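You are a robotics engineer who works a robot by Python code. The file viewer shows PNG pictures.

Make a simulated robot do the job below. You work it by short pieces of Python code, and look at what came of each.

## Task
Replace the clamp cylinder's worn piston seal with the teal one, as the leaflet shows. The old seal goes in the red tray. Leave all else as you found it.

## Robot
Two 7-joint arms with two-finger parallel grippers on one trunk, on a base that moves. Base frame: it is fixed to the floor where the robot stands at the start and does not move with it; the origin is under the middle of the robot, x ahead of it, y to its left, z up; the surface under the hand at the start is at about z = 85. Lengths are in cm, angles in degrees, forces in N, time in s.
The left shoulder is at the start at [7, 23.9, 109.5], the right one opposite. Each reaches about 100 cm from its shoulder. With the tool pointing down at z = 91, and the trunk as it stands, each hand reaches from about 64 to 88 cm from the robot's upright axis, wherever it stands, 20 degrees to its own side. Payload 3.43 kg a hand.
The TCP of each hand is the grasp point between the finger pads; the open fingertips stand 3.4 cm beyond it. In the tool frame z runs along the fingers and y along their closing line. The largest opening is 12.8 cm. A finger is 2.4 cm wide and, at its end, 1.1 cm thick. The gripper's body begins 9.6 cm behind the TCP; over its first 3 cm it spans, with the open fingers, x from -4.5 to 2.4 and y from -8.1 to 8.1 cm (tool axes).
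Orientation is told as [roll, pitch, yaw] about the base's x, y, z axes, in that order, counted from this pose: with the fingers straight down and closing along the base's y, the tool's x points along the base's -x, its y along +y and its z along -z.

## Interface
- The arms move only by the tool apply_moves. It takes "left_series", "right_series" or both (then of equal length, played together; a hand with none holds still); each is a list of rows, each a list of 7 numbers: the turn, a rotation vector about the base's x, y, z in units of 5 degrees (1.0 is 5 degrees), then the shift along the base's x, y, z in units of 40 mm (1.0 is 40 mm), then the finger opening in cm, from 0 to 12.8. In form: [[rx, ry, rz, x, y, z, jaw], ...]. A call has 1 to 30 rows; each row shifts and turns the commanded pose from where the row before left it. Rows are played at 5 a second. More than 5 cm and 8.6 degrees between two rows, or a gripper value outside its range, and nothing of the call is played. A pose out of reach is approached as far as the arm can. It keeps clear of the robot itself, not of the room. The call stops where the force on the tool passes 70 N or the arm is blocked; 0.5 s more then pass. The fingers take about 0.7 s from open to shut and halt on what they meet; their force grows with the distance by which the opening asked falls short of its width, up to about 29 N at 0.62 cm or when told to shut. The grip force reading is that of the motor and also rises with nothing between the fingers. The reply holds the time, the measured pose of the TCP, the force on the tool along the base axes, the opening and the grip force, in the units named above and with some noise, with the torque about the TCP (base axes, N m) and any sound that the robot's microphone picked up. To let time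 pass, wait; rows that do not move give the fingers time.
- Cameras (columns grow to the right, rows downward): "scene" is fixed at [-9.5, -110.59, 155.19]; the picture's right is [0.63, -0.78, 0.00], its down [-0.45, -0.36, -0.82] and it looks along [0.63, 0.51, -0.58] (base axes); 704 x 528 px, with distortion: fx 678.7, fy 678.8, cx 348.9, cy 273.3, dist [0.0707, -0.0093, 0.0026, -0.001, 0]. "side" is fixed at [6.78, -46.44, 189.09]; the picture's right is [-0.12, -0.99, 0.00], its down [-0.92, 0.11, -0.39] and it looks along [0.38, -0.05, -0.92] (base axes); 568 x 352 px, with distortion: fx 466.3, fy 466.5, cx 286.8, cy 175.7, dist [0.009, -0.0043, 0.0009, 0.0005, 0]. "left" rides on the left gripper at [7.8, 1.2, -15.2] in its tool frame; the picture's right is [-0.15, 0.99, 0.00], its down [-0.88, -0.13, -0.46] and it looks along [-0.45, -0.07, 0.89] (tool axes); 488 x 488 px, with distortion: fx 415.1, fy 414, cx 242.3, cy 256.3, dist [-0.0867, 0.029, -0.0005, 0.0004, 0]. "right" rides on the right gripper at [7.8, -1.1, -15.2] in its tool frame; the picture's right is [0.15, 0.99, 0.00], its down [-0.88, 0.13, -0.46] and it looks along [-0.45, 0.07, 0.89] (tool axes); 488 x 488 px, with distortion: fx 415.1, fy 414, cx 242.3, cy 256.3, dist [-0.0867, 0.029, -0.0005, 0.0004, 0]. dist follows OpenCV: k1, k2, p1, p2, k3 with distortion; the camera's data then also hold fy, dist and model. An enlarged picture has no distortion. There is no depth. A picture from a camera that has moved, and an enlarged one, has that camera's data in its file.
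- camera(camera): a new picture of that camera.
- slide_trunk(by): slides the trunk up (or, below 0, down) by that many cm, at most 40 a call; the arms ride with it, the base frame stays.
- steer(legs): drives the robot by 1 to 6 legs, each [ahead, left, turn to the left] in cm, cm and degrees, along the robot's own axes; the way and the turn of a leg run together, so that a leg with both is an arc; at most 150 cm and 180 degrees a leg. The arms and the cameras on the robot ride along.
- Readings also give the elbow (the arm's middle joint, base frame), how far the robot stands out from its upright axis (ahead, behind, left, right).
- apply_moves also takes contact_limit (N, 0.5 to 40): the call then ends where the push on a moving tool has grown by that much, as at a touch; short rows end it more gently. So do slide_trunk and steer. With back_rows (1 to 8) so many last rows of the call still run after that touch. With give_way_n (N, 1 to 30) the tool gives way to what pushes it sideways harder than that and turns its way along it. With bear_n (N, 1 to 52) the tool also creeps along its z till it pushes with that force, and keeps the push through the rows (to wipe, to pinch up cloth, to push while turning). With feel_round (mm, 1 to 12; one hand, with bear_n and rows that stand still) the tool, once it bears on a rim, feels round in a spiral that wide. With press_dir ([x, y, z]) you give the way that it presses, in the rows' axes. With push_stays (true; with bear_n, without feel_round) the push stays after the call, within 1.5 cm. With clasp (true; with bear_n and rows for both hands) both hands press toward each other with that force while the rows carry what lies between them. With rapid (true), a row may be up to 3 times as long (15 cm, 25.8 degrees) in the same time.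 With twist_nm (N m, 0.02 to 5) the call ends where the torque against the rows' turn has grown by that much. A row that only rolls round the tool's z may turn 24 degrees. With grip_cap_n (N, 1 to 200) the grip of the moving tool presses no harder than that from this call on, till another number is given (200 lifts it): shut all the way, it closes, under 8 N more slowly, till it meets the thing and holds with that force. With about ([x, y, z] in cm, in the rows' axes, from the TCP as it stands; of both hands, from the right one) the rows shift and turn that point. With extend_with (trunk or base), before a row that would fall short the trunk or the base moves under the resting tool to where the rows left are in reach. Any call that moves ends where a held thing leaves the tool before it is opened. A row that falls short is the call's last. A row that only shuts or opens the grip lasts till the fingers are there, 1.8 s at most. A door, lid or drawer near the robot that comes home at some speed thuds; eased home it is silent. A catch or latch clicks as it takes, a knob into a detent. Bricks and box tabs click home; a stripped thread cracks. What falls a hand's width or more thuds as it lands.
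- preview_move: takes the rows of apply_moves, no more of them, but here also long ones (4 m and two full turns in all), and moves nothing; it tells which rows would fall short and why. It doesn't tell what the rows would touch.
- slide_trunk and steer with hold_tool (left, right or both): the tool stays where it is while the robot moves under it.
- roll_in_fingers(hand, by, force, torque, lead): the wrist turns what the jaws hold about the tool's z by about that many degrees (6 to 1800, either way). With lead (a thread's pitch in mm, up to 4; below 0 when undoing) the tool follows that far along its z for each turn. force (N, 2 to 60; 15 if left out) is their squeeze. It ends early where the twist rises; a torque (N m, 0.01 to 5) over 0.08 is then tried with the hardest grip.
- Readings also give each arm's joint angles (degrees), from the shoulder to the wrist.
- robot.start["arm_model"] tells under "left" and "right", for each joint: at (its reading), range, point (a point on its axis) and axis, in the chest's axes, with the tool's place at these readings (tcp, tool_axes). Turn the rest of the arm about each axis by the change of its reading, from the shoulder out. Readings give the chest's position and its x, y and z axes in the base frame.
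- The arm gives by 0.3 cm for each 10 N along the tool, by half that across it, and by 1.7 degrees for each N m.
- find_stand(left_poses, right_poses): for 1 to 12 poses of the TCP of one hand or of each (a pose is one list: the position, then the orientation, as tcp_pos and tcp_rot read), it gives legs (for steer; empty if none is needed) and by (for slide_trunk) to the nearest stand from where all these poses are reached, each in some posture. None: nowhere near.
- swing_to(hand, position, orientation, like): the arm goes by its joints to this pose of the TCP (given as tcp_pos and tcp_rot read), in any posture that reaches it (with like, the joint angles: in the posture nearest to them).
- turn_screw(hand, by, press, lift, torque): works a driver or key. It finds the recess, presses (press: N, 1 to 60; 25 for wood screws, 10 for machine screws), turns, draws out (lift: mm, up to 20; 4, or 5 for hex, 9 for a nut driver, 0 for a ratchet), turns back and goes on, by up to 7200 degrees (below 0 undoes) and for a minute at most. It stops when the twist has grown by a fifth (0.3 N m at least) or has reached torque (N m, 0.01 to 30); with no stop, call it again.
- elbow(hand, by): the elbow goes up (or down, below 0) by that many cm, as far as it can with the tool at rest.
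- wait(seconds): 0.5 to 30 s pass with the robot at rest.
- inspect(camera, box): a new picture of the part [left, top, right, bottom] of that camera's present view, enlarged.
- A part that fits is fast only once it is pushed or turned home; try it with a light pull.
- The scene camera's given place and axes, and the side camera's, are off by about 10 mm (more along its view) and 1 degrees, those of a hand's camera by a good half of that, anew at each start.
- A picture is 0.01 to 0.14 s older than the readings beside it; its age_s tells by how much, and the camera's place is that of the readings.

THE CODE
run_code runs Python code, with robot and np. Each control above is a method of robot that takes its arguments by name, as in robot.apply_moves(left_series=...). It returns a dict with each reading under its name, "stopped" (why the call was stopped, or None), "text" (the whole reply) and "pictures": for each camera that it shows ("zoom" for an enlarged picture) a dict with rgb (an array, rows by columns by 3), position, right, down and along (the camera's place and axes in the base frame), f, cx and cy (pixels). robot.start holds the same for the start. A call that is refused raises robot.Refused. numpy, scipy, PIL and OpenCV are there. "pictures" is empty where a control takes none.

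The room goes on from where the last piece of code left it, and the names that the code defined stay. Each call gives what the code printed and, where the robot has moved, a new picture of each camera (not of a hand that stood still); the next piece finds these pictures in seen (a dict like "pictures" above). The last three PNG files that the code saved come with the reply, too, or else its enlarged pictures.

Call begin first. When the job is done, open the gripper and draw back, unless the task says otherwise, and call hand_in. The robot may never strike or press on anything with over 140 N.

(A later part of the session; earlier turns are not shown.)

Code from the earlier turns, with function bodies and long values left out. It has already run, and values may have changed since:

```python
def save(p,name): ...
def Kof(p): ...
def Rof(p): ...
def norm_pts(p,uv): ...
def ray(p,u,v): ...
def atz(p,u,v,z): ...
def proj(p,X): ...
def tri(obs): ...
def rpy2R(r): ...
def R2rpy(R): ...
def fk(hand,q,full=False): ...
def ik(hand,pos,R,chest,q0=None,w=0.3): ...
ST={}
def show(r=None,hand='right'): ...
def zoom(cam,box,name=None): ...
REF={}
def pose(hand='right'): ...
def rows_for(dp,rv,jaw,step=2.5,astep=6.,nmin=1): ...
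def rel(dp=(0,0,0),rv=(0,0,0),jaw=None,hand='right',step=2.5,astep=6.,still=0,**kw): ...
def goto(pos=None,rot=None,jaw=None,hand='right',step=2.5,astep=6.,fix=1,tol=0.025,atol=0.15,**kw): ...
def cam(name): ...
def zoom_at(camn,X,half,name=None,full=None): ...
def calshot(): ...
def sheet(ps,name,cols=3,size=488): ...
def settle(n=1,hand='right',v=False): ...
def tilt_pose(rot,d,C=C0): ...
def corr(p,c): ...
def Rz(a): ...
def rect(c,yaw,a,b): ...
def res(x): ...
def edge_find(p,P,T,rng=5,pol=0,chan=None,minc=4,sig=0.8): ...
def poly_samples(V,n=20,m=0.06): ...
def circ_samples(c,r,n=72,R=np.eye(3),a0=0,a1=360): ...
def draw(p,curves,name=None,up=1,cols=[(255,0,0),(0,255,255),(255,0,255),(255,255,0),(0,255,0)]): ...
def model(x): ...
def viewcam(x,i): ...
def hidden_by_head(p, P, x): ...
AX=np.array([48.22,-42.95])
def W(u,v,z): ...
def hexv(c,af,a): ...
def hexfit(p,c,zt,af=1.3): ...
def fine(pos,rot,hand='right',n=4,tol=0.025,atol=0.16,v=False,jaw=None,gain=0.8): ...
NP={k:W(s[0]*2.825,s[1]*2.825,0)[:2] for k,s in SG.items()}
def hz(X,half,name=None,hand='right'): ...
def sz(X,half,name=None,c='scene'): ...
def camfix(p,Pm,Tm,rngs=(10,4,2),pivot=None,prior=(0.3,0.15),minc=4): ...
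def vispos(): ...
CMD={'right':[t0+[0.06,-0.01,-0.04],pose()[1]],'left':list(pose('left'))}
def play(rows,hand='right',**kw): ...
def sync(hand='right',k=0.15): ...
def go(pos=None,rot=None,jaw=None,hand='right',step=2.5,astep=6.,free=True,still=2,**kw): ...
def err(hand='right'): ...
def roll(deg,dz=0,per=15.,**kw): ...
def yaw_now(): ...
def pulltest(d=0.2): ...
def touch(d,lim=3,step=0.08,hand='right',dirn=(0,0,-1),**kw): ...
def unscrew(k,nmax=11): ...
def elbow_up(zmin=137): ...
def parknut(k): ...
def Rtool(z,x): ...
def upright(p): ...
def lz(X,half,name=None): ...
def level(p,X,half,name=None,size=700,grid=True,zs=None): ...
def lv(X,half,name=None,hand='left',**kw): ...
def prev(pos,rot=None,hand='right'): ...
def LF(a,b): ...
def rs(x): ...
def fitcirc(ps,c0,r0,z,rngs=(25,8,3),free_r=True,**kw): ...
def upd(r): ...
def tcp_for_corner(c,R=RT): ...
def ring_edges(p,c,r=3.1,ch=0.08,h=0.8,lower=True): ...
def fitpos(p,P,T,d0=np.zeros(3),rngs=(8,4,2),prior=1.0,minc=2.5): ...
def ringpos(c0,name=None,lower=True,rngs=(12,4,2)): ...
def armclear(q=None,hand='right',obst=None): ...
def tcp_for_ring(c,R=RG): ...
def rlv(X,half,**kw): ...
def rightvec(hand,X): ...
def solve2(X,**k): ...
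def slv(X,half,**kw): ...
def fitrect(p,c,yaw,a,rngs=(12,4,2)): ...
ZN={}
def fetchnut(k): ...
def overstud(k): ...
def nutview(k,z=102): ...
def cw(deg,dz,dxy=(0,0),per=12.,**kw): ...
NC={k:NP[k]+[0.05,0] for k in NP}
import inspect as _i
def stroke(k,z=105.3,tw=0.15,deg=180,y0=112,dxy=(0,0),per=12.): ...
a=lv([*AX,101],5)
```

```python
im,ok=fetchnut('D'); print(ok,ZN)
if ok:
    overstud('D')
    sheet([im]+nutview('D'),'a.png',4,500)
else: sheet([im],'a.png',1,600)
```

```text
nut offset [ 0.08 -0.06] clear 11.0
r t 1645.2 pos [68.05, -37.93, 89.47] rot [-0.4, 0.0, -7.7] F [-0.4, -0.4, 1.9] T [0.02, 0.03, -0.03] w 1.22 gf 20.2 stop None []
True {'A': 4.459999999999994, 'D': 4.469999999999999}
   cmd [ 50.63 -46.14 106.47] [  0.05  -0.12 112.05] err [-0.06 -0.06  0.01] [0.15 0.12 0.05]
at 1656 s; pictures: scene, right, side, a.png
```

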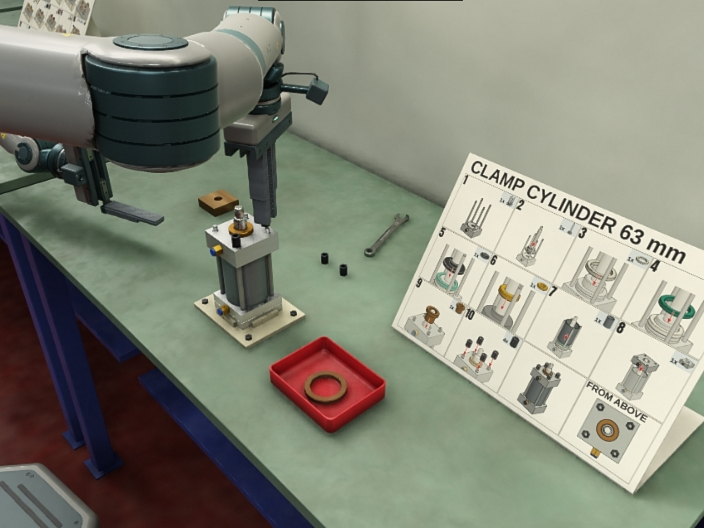

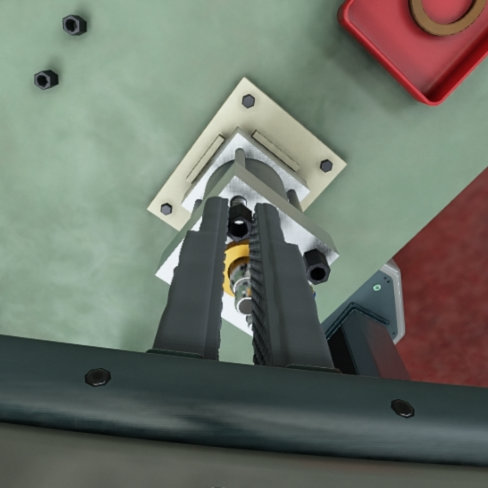

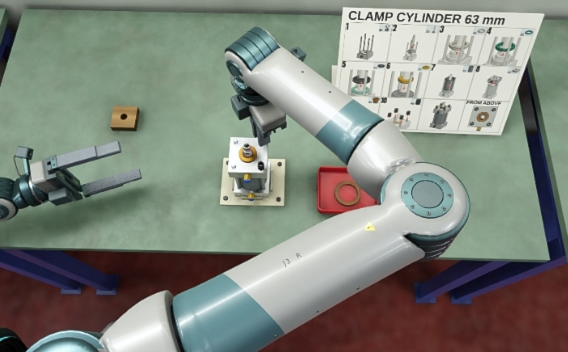

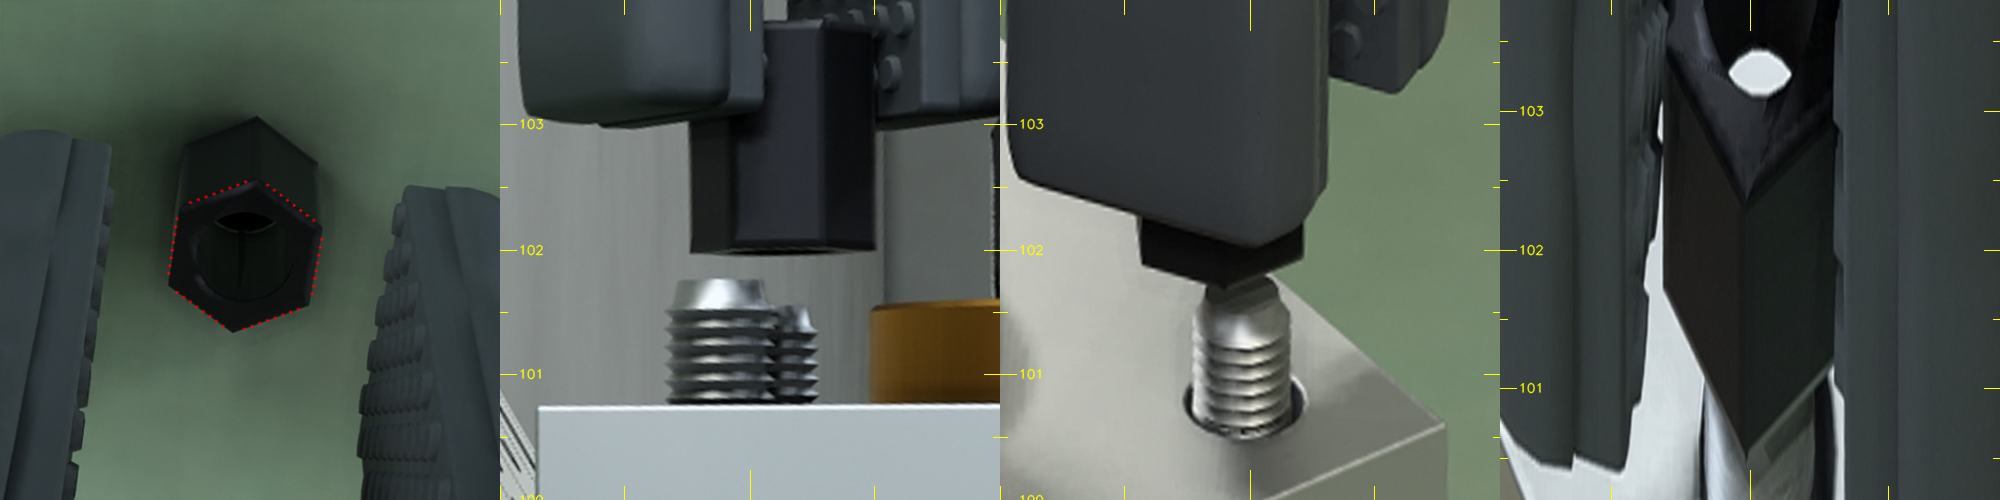

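```python
d=solve2([*NP['D'],102],left=-0.116,scene=0.15,right=0.09); print(d)
rel(d,still=3); err()
sheet(nutview('D'),'a.png',3,500)
```

```text
[ 0.13 -0.07  0.  ]
   cmd [ 50.76 -46.21 106.47] [  0.05  -0.12 112.05] err [0.02 0.05 0.08] [0.15 0.12 0.05]
at 1657 s; pictures: scene, side, a.png
```

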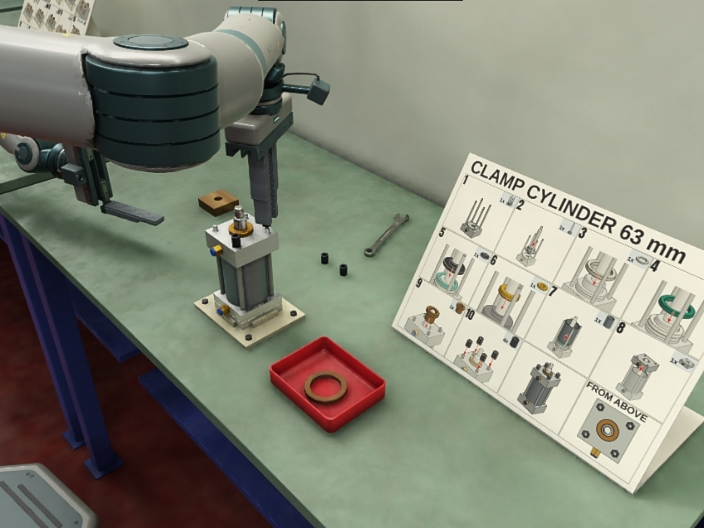

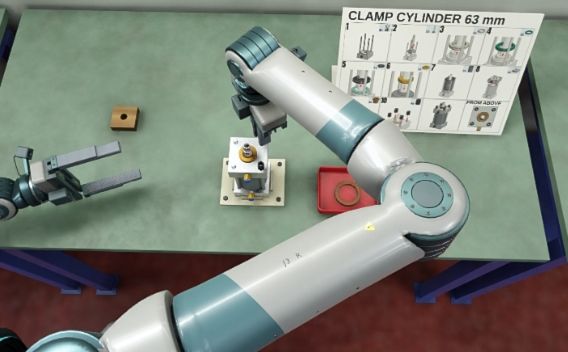

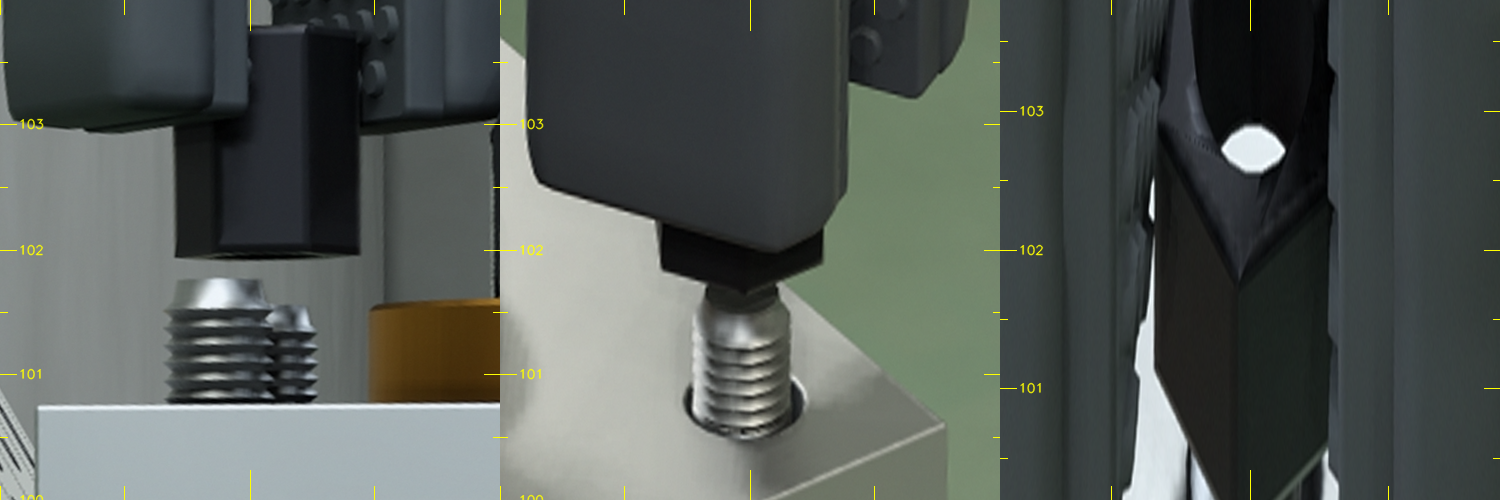

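```python
def startnut(k):
    r=touch(1.2,lim=2.5,step=0.06); show()
    z=ST['right_tcp_pos'][2]-ZN[k]; print('nut bottom',z)
    if not r['stopped'] or z>101.3: return False
    rel([0,0,-0.1],still=3); show()
    r=cw(180,-0.0625,NC[k]-CMD['right'][0][:2],twist_nm=0.15); show()
    f=pulltest(0.25); rel([0,0,-0.25],still=2); show()
    return f<-4
print(startnut('D'))
sheet(nutview('D'),'a.png',3,500)
```

```text
STOPPED: stopped in row 15 (right hand): the force on the tool changed by as much as was asked; the commanded pose now lies on the row's line, as far along as the tool got
r t 1660.7 pos [50.64, -46.24, 105.69] rot [0.1, -0.2, 112.1] F [-1.2, -1.9, 1.4] T [-0.06, 0.04, 0.01] w 1.22 gf 20.6 stop stopped in row 15 (right hand): the force on the tool changed by as much as was asked; the commanded pose now lies on the row's line, as far along as the tool got []
nut bottom 101.22
r t 1661.6 pos [50.65, -46.24, 105.69] rot [0.1, -0.2, 112.1] F [-0.1, -2.4, 0.7] T [-0.06, 0.0, 0.0] w 1.22 gf 20.2 stop None []
r t 1665.3 pos [50.71, -45.91, 105.68] rot [-0.5, 0.0, -67.8] F [-1.9, -2.9, 1.2] T [-0.06, 0.0, -0.02] w 1.22 gf 20.2 stop None []
   pull: F 1.2 -> -4.7, z 105.68 -> 105.68
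r t 1667.1 pos [50.72, -45.91, 105.68] rot [-0.5, 0.1, -67.7] F [-5.2, -0.1, -0.1] T [-0.02, 0.07, -0.01] w 1.22 gf 20.5 stop None []
True
at 1667 s; pictures: scene, right, side, a.png
```

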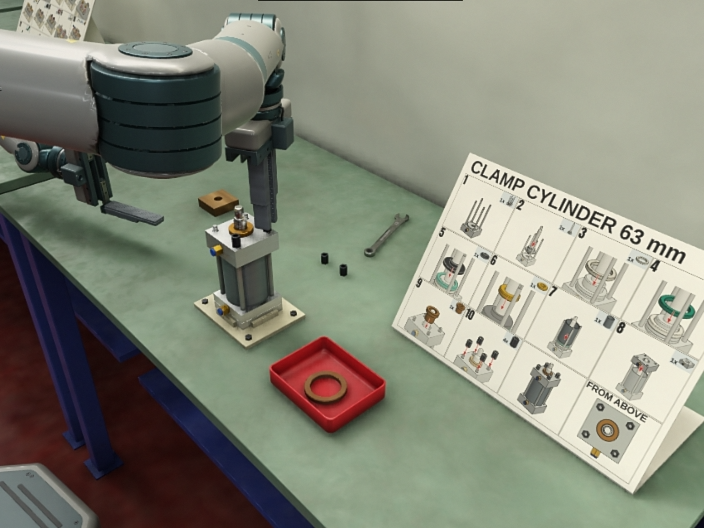

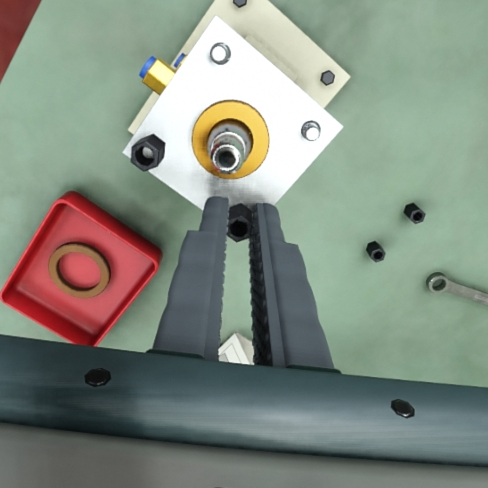

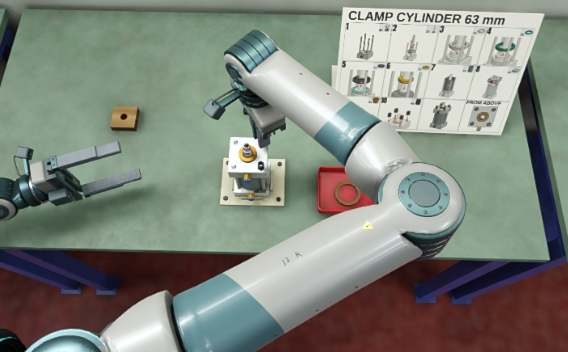

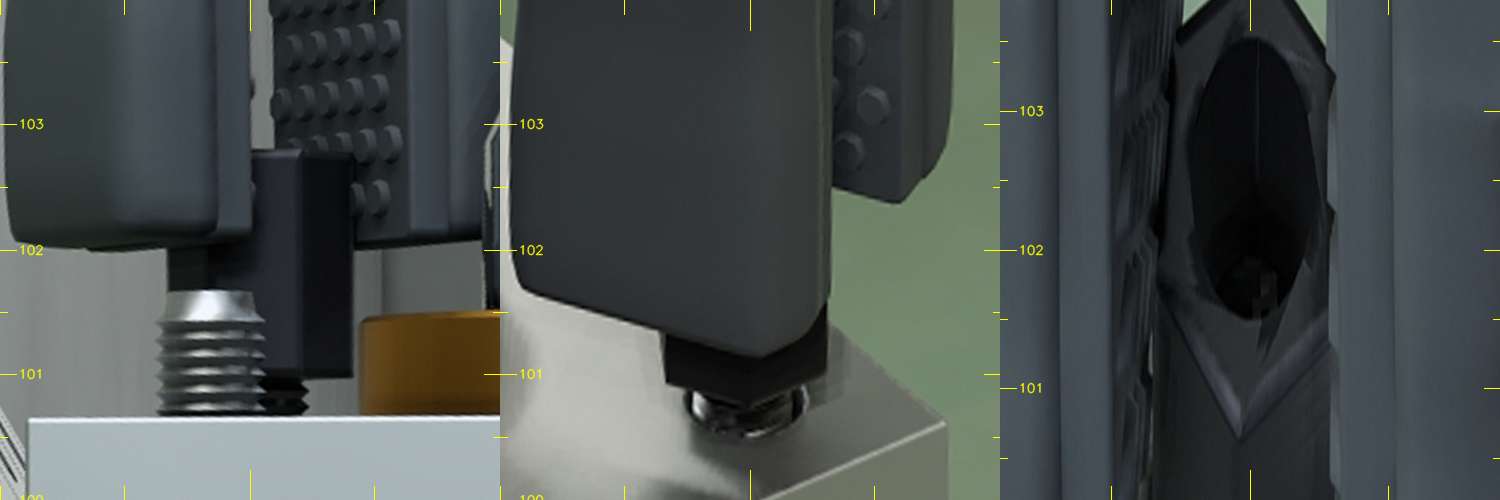

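```python
for i in range(6):
    r=stroke('D',z=105.3)
    if r['stopped']: break
sheet(nutview('D'),'a.png',3,500)
```

```text
grip w 1.24 F [-2.1, 0.9, 0.6] T [-0.03, 0.02, -0.01] [50.7, -46.11, 105.3]
 cw: None w 1.24 F [0.8, -3.0, 0.1] T [-0.15, -0.13, 0.0] [50.62, -46.23, 105.23] [-0.1, -0.2, -68.0]
 grip w 1.24 F [-2.2, 0.7, 0.7] T [-0.03, -0.04, 0.0] [50.61, -46.12, 105.36]
 cw: None w 1.24 F [1.6, -3.7, -0.4] T [-0.07, -0.04, 0.02] [50.75, -46.27, 105.22] [-0.2, -0.1, -68.1]
 grip w 1.24 F [-2.6, 0.6, 0.7] T [0.0, 0.0, 0.01] [50.82, -46.12, 105.24]
 cw: None w 1.24 F [0.4, -1.3, -0.1] T [0.02, -0.06, -0.02] [50.86, -46.18, 105.23] [0.0, -0.1, -68.1]
 grip w 1.23 F [0.4, -2.0, 0.4] T [-0.06, 0.0, -0.07] [50.73, -46.16, 105.39]
 cw: None w 1.23 F [3.0, -3.2, -0.1] T [-0.02, -0.05, 0.0] [50.71, -46.26, 105.31] [-0.2, -0.4, -68.3]
 grip w 1.26 F [-1.9, 0.8, 1.5] T [0.0, -0.02, -0.04] [50.7, -46.15, 105.35]
 cw: None w 1.26 F [-0.1, -1.5, -0.1] T [-0.04, -0.05, 0.01] [50.6, -46.17, 105.2] [0.1, 0.0, -68.0]
 grip w 1.22 F [0.2, -0.9, 0.4] T [-0.04, 0.0, 0.01] [50.63, -46.15, 105.41]
 cw: None w 1.22 F [0.4, -2.3, 1.6] T [-0.07, -0.04, 0.02] [50.64, -46.14, 105.35] [-0.1, 0.1, -67.7]
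at 1729 s; pictures: scene, right, side, a.png
```

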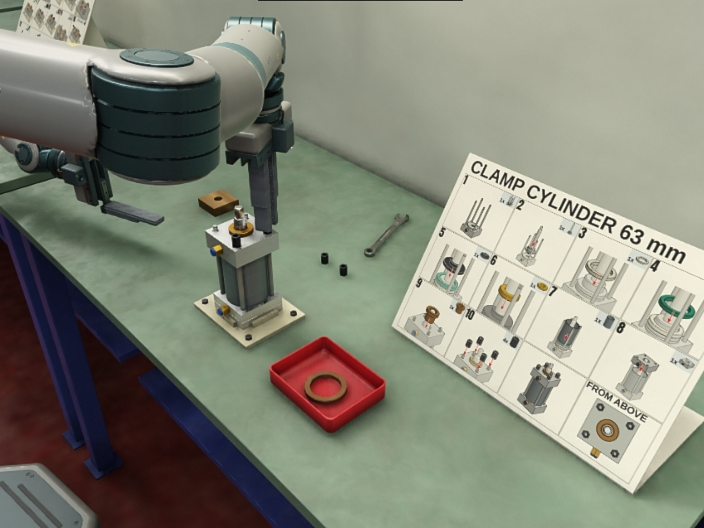

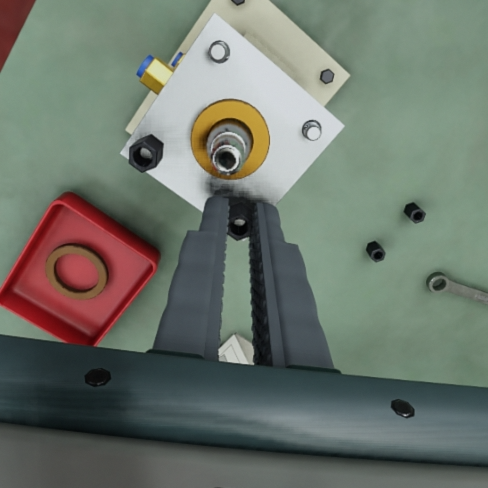

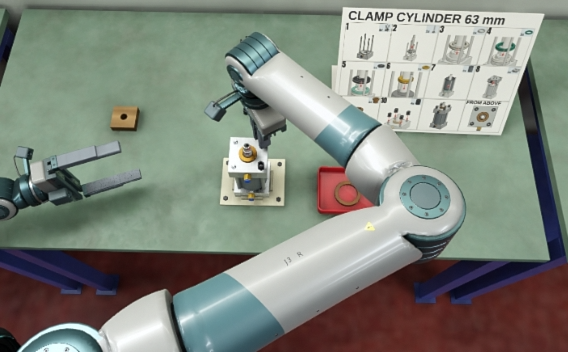

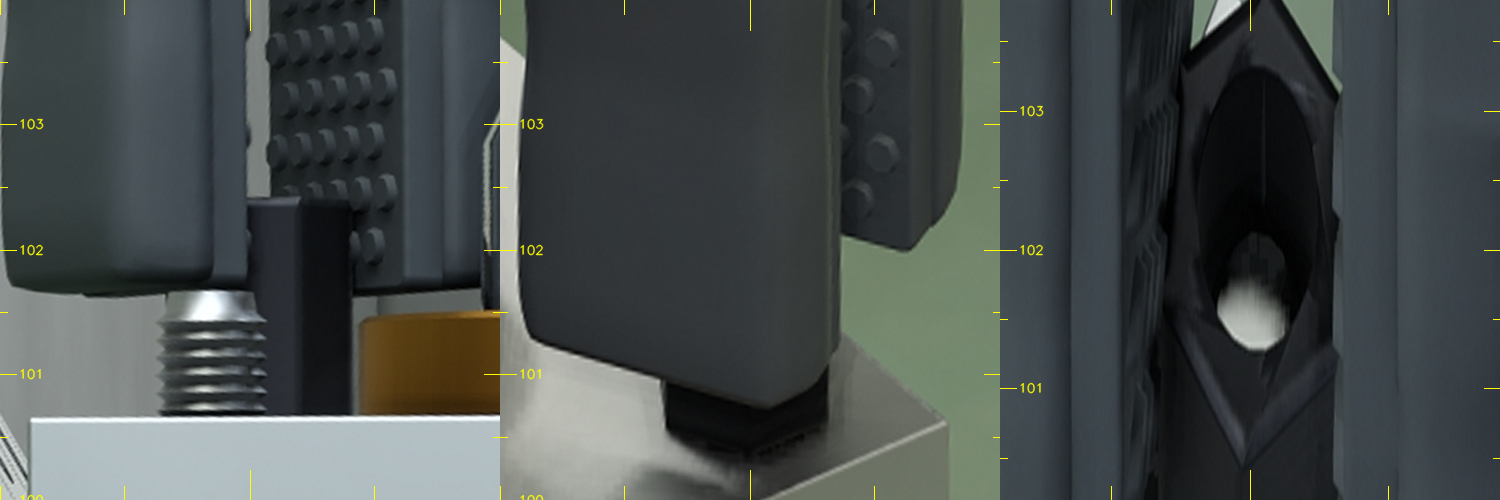

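```python
r=stroke('D',z=105.3,deg=120)
v=nutview('D')
rel(jaw=2.1,still=2)
go([None,None,109]); go([None,None,113],[0,0,-8],astep=8); 
a=lv([*AX,101],5)
sheet([v[0],v[1],a],'b.png',3,650)
im,ok=fetchnut('B'); print(ok,ZN)
if ok:
    overstud('B')
    sheet([im]+nutview('B'),'a.png',4,500)
else: sheet([im],'a.png',1,600)
```

```text
grip w 1.24 F [-0.2, -1.1, 0.9] T [-0.06, -0.02, 0.0] [50.69, -46.13, 105.28]
 cw: None w 1.24 F [-0.4, -2.2, 0.0] T [-0.03, -0.03, 0.01] [50.7, -46.19, 105.26] [0.0, 0.1, -7.7]
nut offset [-0.07  0.04] clear 12.1
r t 1759.9 pos [66.79, -47.79, 89.54] rot [0.0, 0.2, -7.9] F [0.0, -0.5, 2.2] T [-0.04, 0.0, -0.01] w 1.23 gf 20.3 stop None []
True {'A': 4.459999999999994, 'D': 4.469999999999999, 'B': 4.540000000000006}
   cmd [ 45.81 -39.76 106.56] [ -0.05   0.01 111.91] err [0.04 0.06 0.11] [ 0.03 -0.04 -0.11]
at 1771 s; pictures: scene, right, side, b.png, a.png
```

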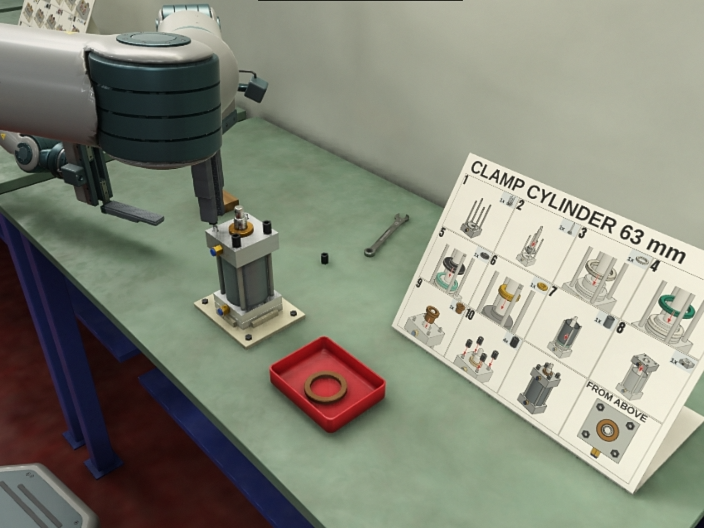

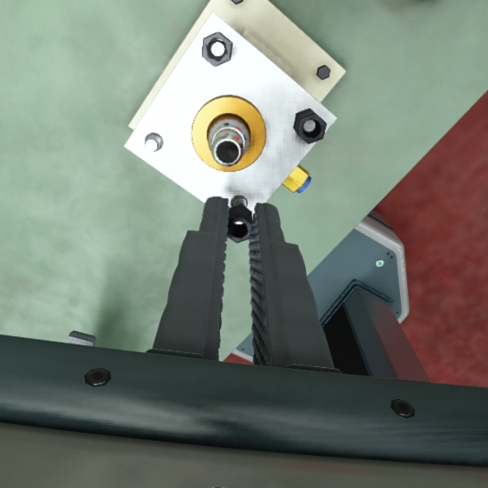

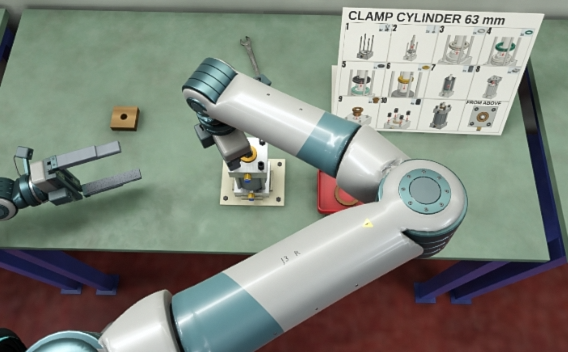

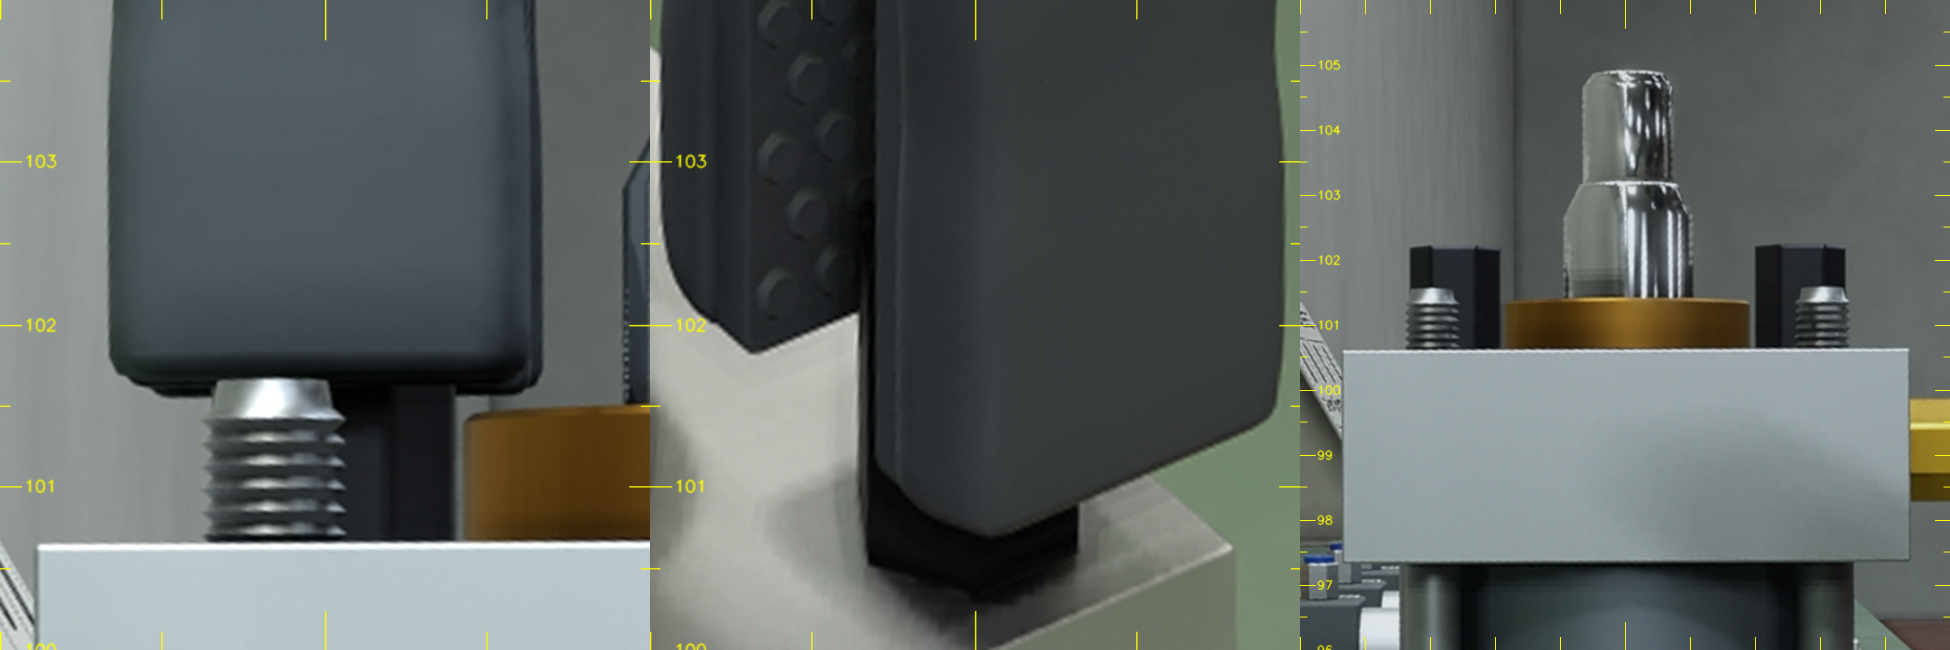

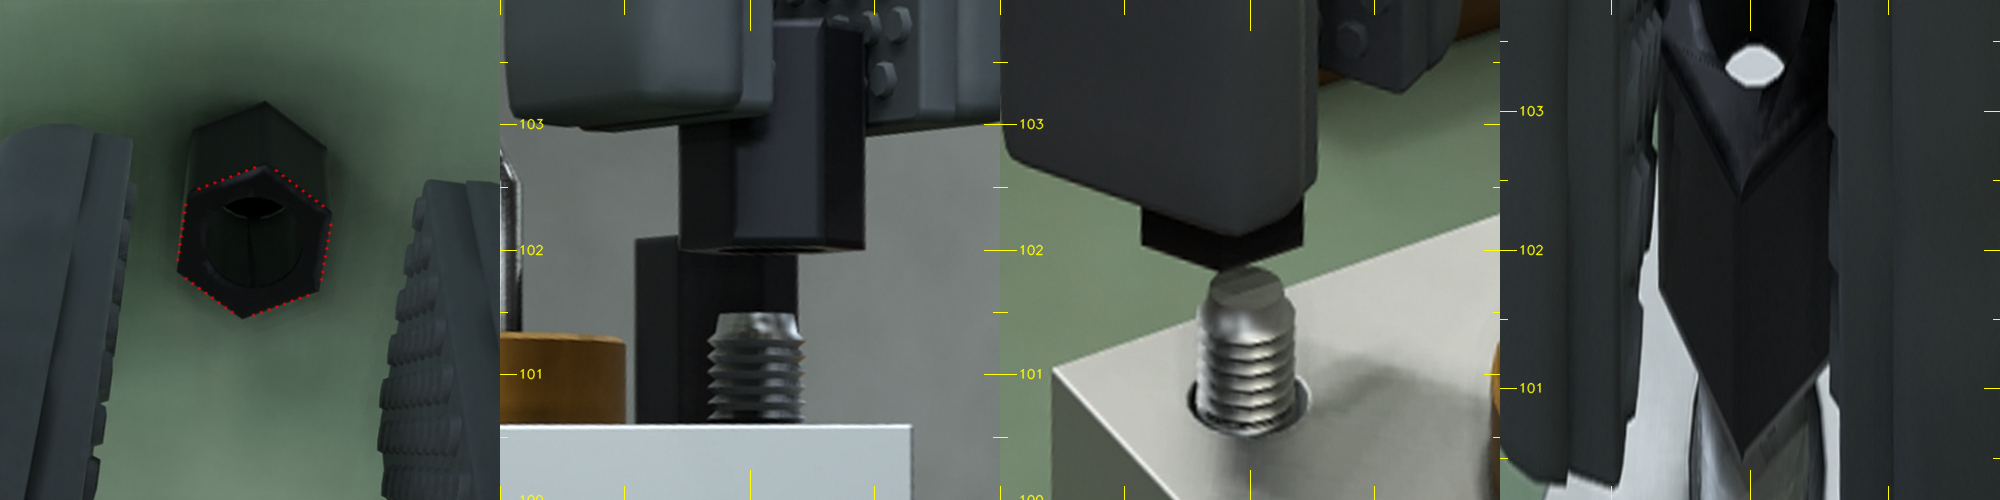

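```python
d=solve2([*NP['B'],102],left=-0.128,scene=0.19,right=0.108); print(d)
rel(np.array(d)+[0,0,-0.2],still=3); err()
sheet(nutview('B'),'a.png',3,500)
```

```text
[ 0.15 -0.08  0.  ]
   cmd [ 45.96 -39.84 106.36] [ -0.05   0.01 111.91] err [ 0.04 -0.08  0.05] [ 0.03 -0.04 -0.11]
at 1772 s; pictures: scene, side, a.png
```

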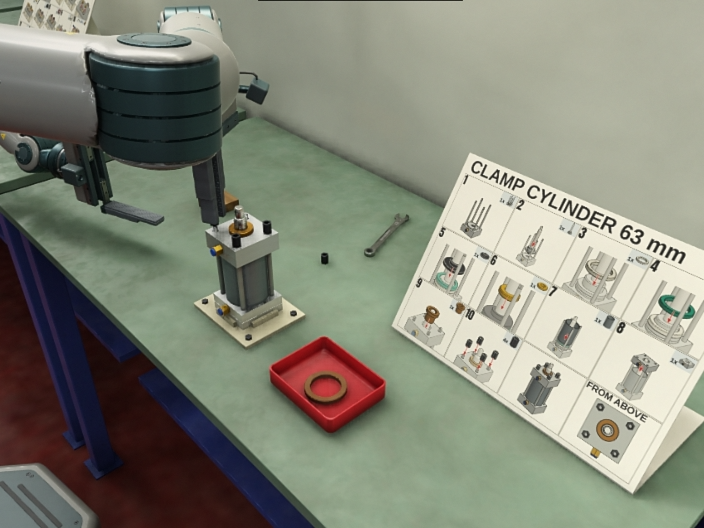

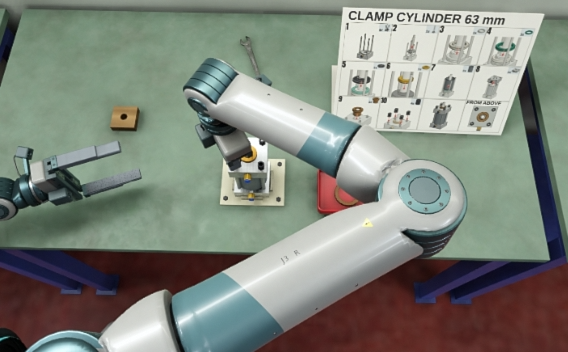

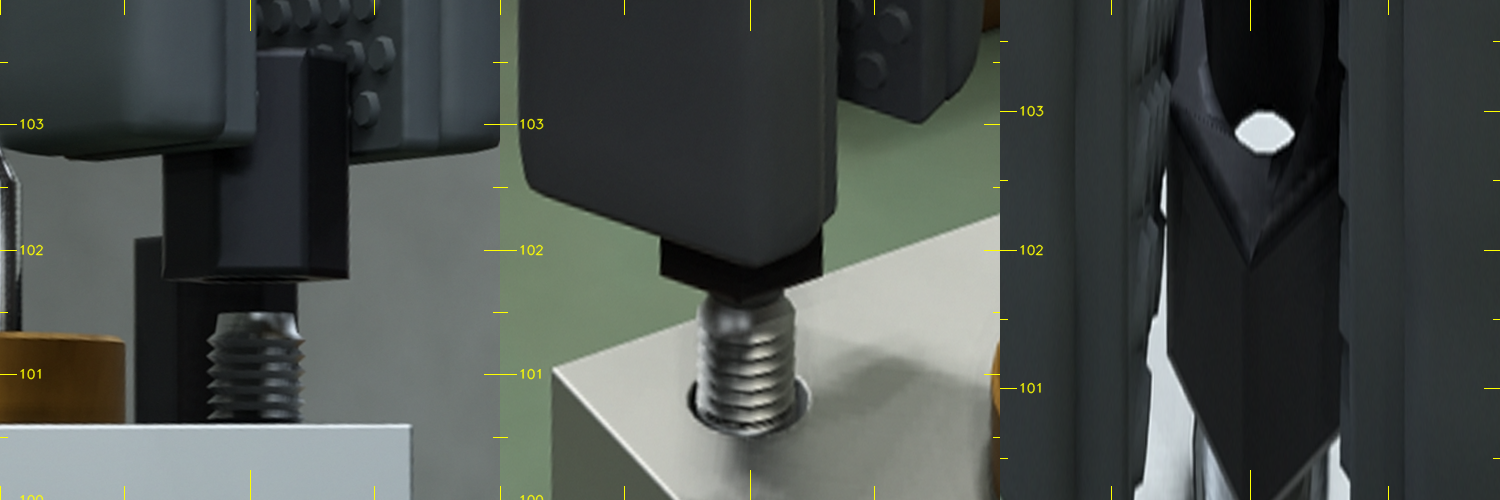

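```python
rel(solve2([*NP['B'],102],left=0,scene=0.035,right=0.04),still=1)
print(startnut('B'))
sheet(nutview('B'),'a.png',3,500)
```

```text
STOPPED: stopped in row 10 (right hand): the force on the tool changed by as much as was asked; the commanded pose now lies on the row's line, as far along as the tool got
r t 1775.1 pos [46.0, -39.85, 106.0] rot [-0.1, 0.0, 111.8] F [-0.3, -0.3, 0.7] T [-0.01, 0.03, 0.01] w 1.23 gf 20.0 stop stopped in row 10 (right hand): the force on the tool changed by as much as was asked; the commanded pose now lies on the row's line, as far along as the tool got []
nut bottom 101.46
False
at 1775 s; pictures: scene, right, side, a.png
```

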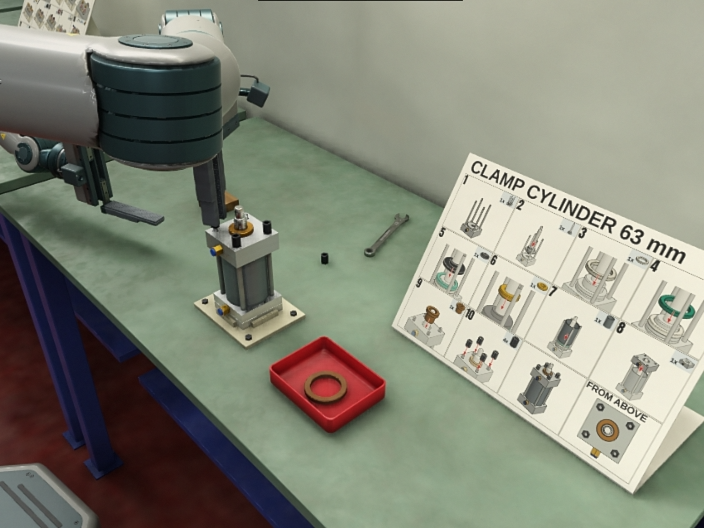

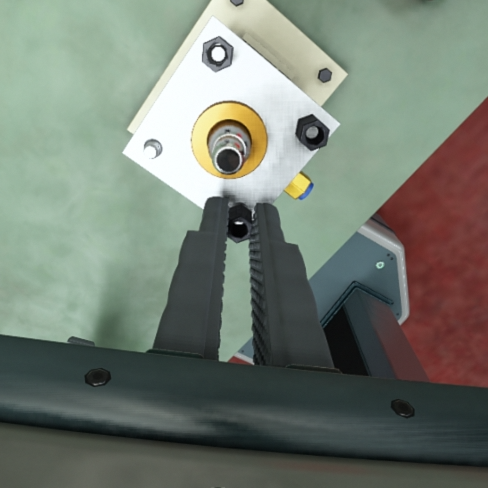

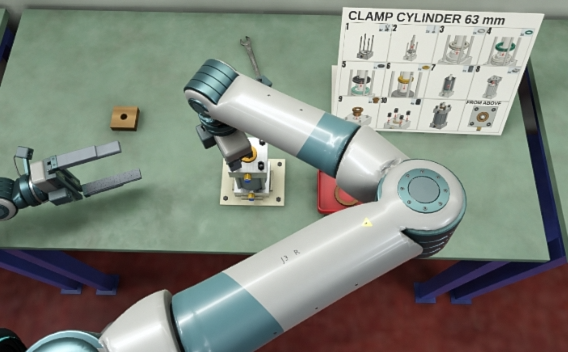

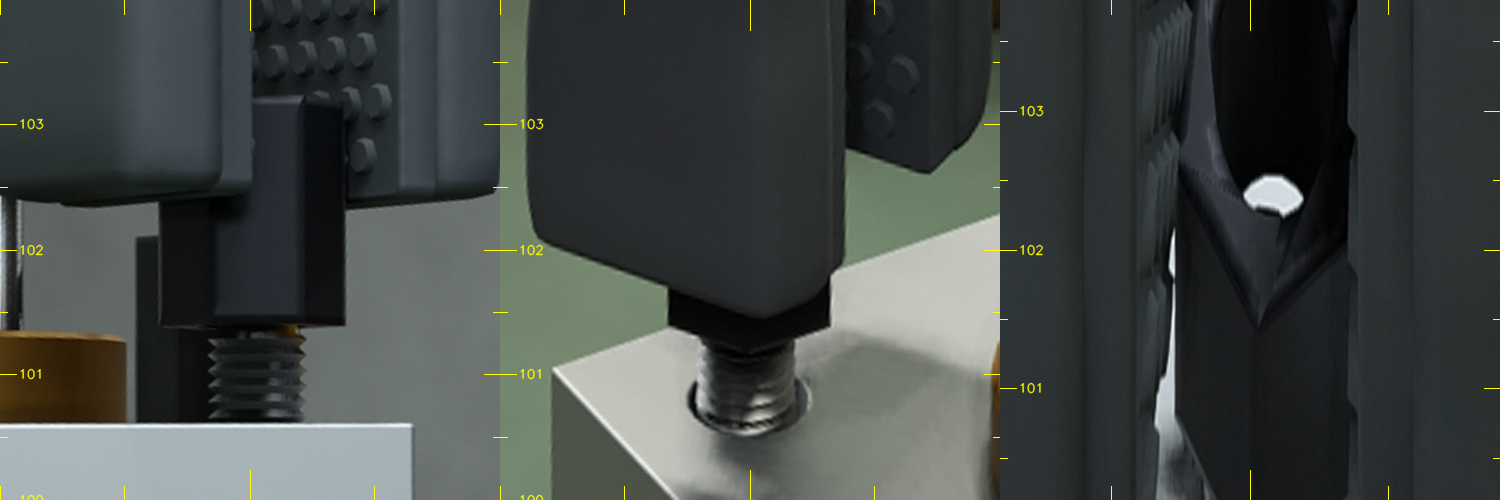

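```python
rel(solve2([*NP['B'],102],left=0.03,scene=-0.025),still=1)
print(startnut('B'))
sheet(nutview('B'),'a.png',3,500)
```

```text
STOPPED: stopped in row 8 (right hand): the force on the tool changed by as much as was asked; the commanded pose now lies on the row's line, as far along as the tool got
r t 1777.6 pos [45.88, -39.95, 105.63] rot [-0.1, 0.1, 111.8] F [-0.1, -2.2, 0.8] T [-0.08, 0.0, 0.02] w 1.23 gf 19.5 stop stopped in row 8 (right hand): the force on the tool changed by as much as was asked; the commanded pose now lies on the row's line, as far along as the tool got []
nut bottom 101.08999999999999
r t 1778.5 pos [45.88, -39.95, 105.63] rot [-0.1, 0.1, 111.8] F [0.1, -1.8, 2.7] T [-0.08, 0.03, 0.01] w 1.23 gf 19.5 stop None []
r t 1782.2 pos [45.95, -39.66, 105.65] rot [0.0, 0.4, -68.4] F [0.9, 3.2, 0.0] T [0.09, -0.1, 0.01] w 1.23 gf 19.7 stop None []
   pull: F 0.0 -> -4.4, z 105.65 -> 105.66
r t 1784.0 pos [45.9, -39.7, 105.65] rot [-0.2, 0.5, -68.4] F [0.1, 3.1, -0.5] T [0.08, -0.07, 0.02] w 1.23 gf 20.1 stop None []
True
at 1784 s; pictures: scene, right, side, a.png
```

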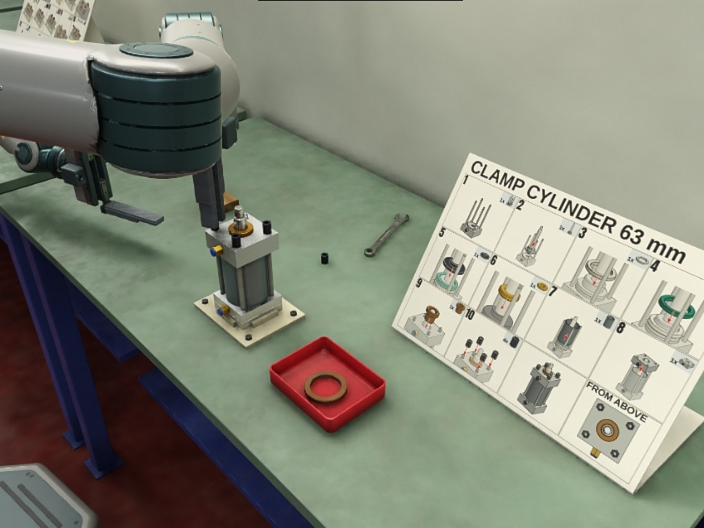

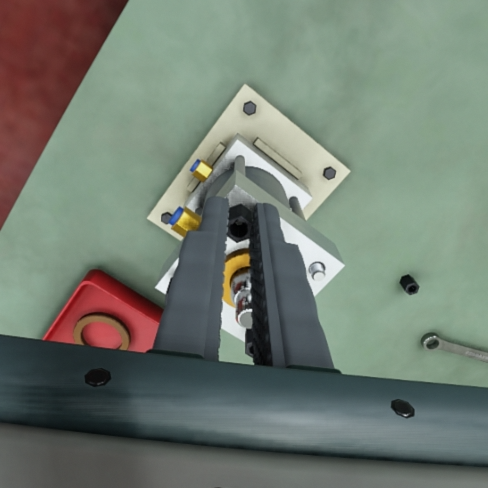

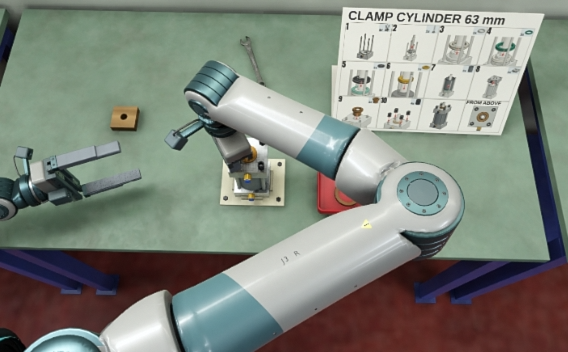

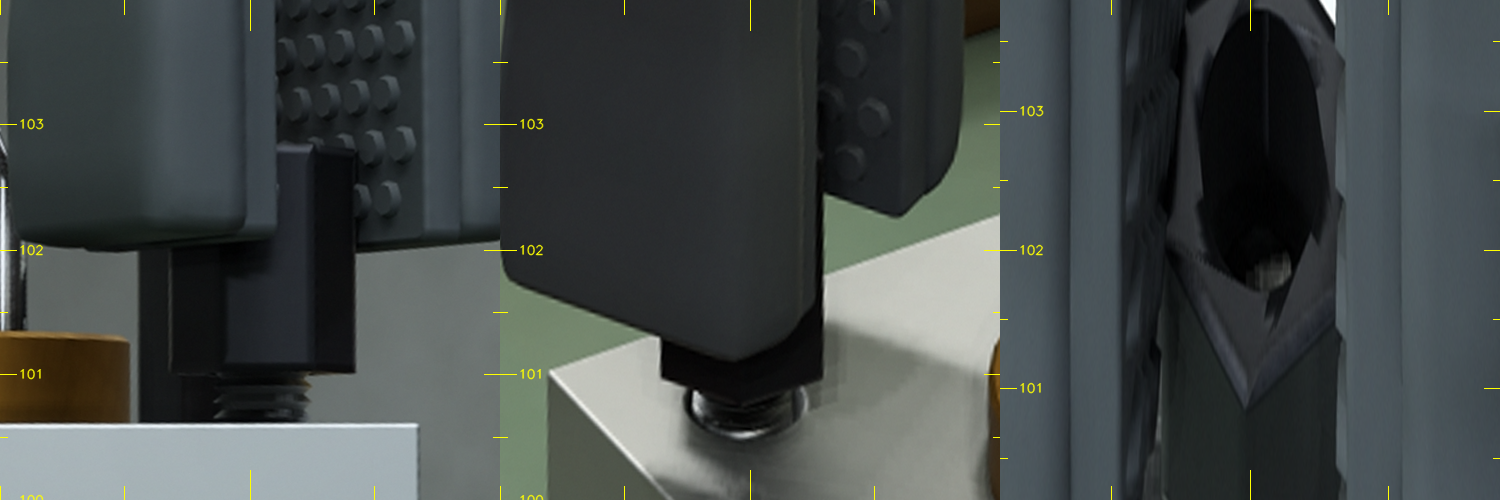

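```python
for i in range(6):
    r=stroke('B',z=105.3)
    if r['stopped']: break
sheet(nutview('B'),'a.png',3,500)
```

```text
grip w 1.24 F [-1.7, 1.4, -0.3] T [-0.02, -0.03, -0.04] [45.88, -39.74, 105.42]
 cw: None w 1.24 F [-0.9, -3.0, -0.1] T [-0.06, -0.06, 0.02] [45.85, -39.78, 105.22] [0.2, 0.1, -67.9]
 grip w 1.23 F [-0.9, 1.1, 0.8] T [-0.01, -0.01, 0.0] [45.81, -39.82, 105.32]
 cw: None w 1.23 F [-0.4, -1.3, 0.3] T [-0.06, -0.05, 0.03] [45.78, -39.81, 105.26] [0.0, -0.1, -68.0]
 grip w 1.22 F [-0.9, 0.6, 0.3] T [-0.01, 0.01, -0.02] [45.89, -39.79, 105.33]
 cw: None w 1.22 F [-0.1, -1.9, 1.3] T [-0.03, -0.04, 0.02] [45.81, -39.79, 105.25] [0.1, -0.1, -68.1]
 grip w 1.24 F [1.3, 2.9, 0.1] T [0.02, -0.04, -0.03] [45.85, -39.8, 105.42]
 cw: None w 1.24 F [0.2, -1.1, 0.1] T [-0.03, -0.06, -0.02] [45.71, -39.79, 105.32] [0.1, 0.0, -68.2]
 grip w 1.25 F [-2.0, 0.8, 1.2] T [-0.03, 0.06, 0.01] [45.81, -39.64, 105.38]
 cw: None w 1.25 F [3.2, -4.5, -1.3] T [0.0, -0.04, -0.01] [45.73, -39.87, 105.26] [-0.1, -0.3, -68.4]
 grip w 1.23 F [-1.4, 0.4, 1.3] T [0.01, 0.02, -0.02] [45.82, -39.83, 105.37]
 cw: None w 1.22 F [2.8, 0.2, 0.5] T [-0.04, -0.06, -0.02] [45.82, -39.75, 105.36] [-0.3, 0.0, -68.1]
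at 1844 s; pictures: scene, right, side, a.png
```

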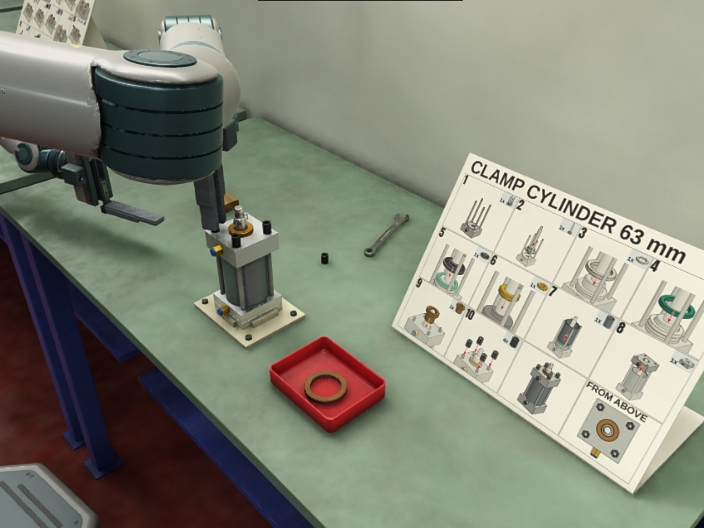

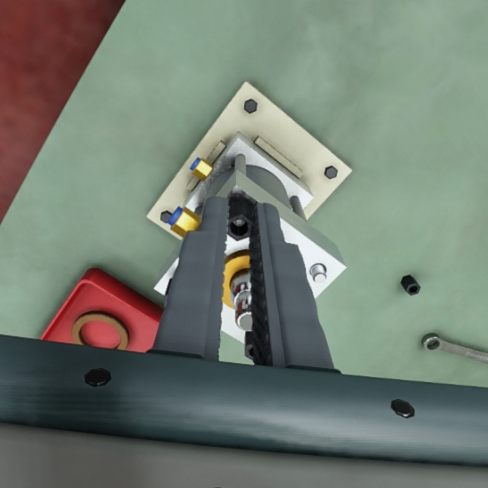

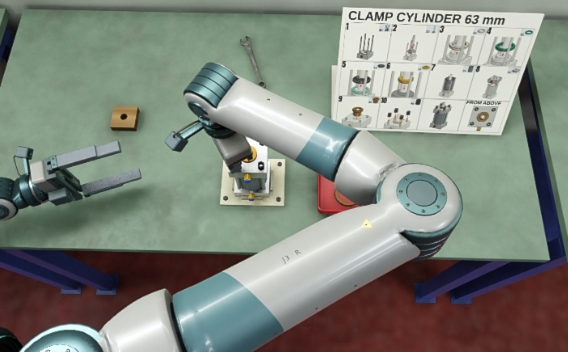

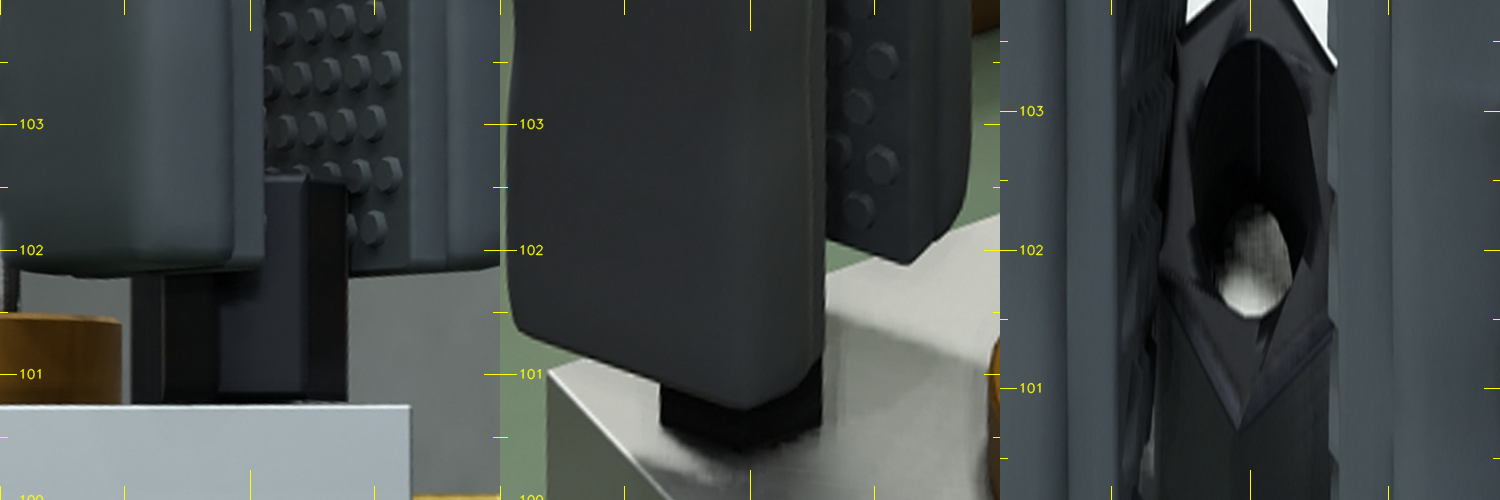

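```python
r=stroke('B',z=105.3,deg=120)
v=nutview('B')
rel(jaw=2.1,still=2)
go([None,None,109]); go([None,None,113],[0,0,-8],astep=8); 
a=lv([*AX,101],5)
sheet([v[0],v[1],a],'b.png',3,650)
im,ok=fetchnut('C'); print(ok,ZN)
if ok:
    overstud('C')
    sheet([im]+nutview('C'),'a.png',4,500)
else: sheet([im],'a.png',1,600)
```

```text
grip w 1.21 F [0.2, -1.5, 1.1] T [0.0, 0.03, -0.03] [45.82, -39.8, 105.4]
 cw: None w 1.21 F [-2.1, 1.2, 0.2] T [0.14, 0.1, 0.01] [45.78, -39.75, 105.36] [-0.2, 0.3, -7.8]
nut offset [-0.1  -0.08] clear 11.1
r t 1875.0 pos [67.29, -42.77, 89.32] rot [-0.2, 0.3, -8.0] F [1.0, -1.5, 1.5] T [-0.03, -0.02, 0.0] w 1.22 gf 20.0 stop None []
True {'A': 4.459999999999994, 'D': 4.469999999999999, 'B': 4.540000000000006, 'C': 4.319999999999993}
   cmd [ 51.4  -40.54 106.31] [ -0.05  -0.17 111.97] err [-0.   -0.06 -0.08] [0.32 0.08 0.13]
at 1886 s; pictures: scene, right, side, b.png, a.png
```

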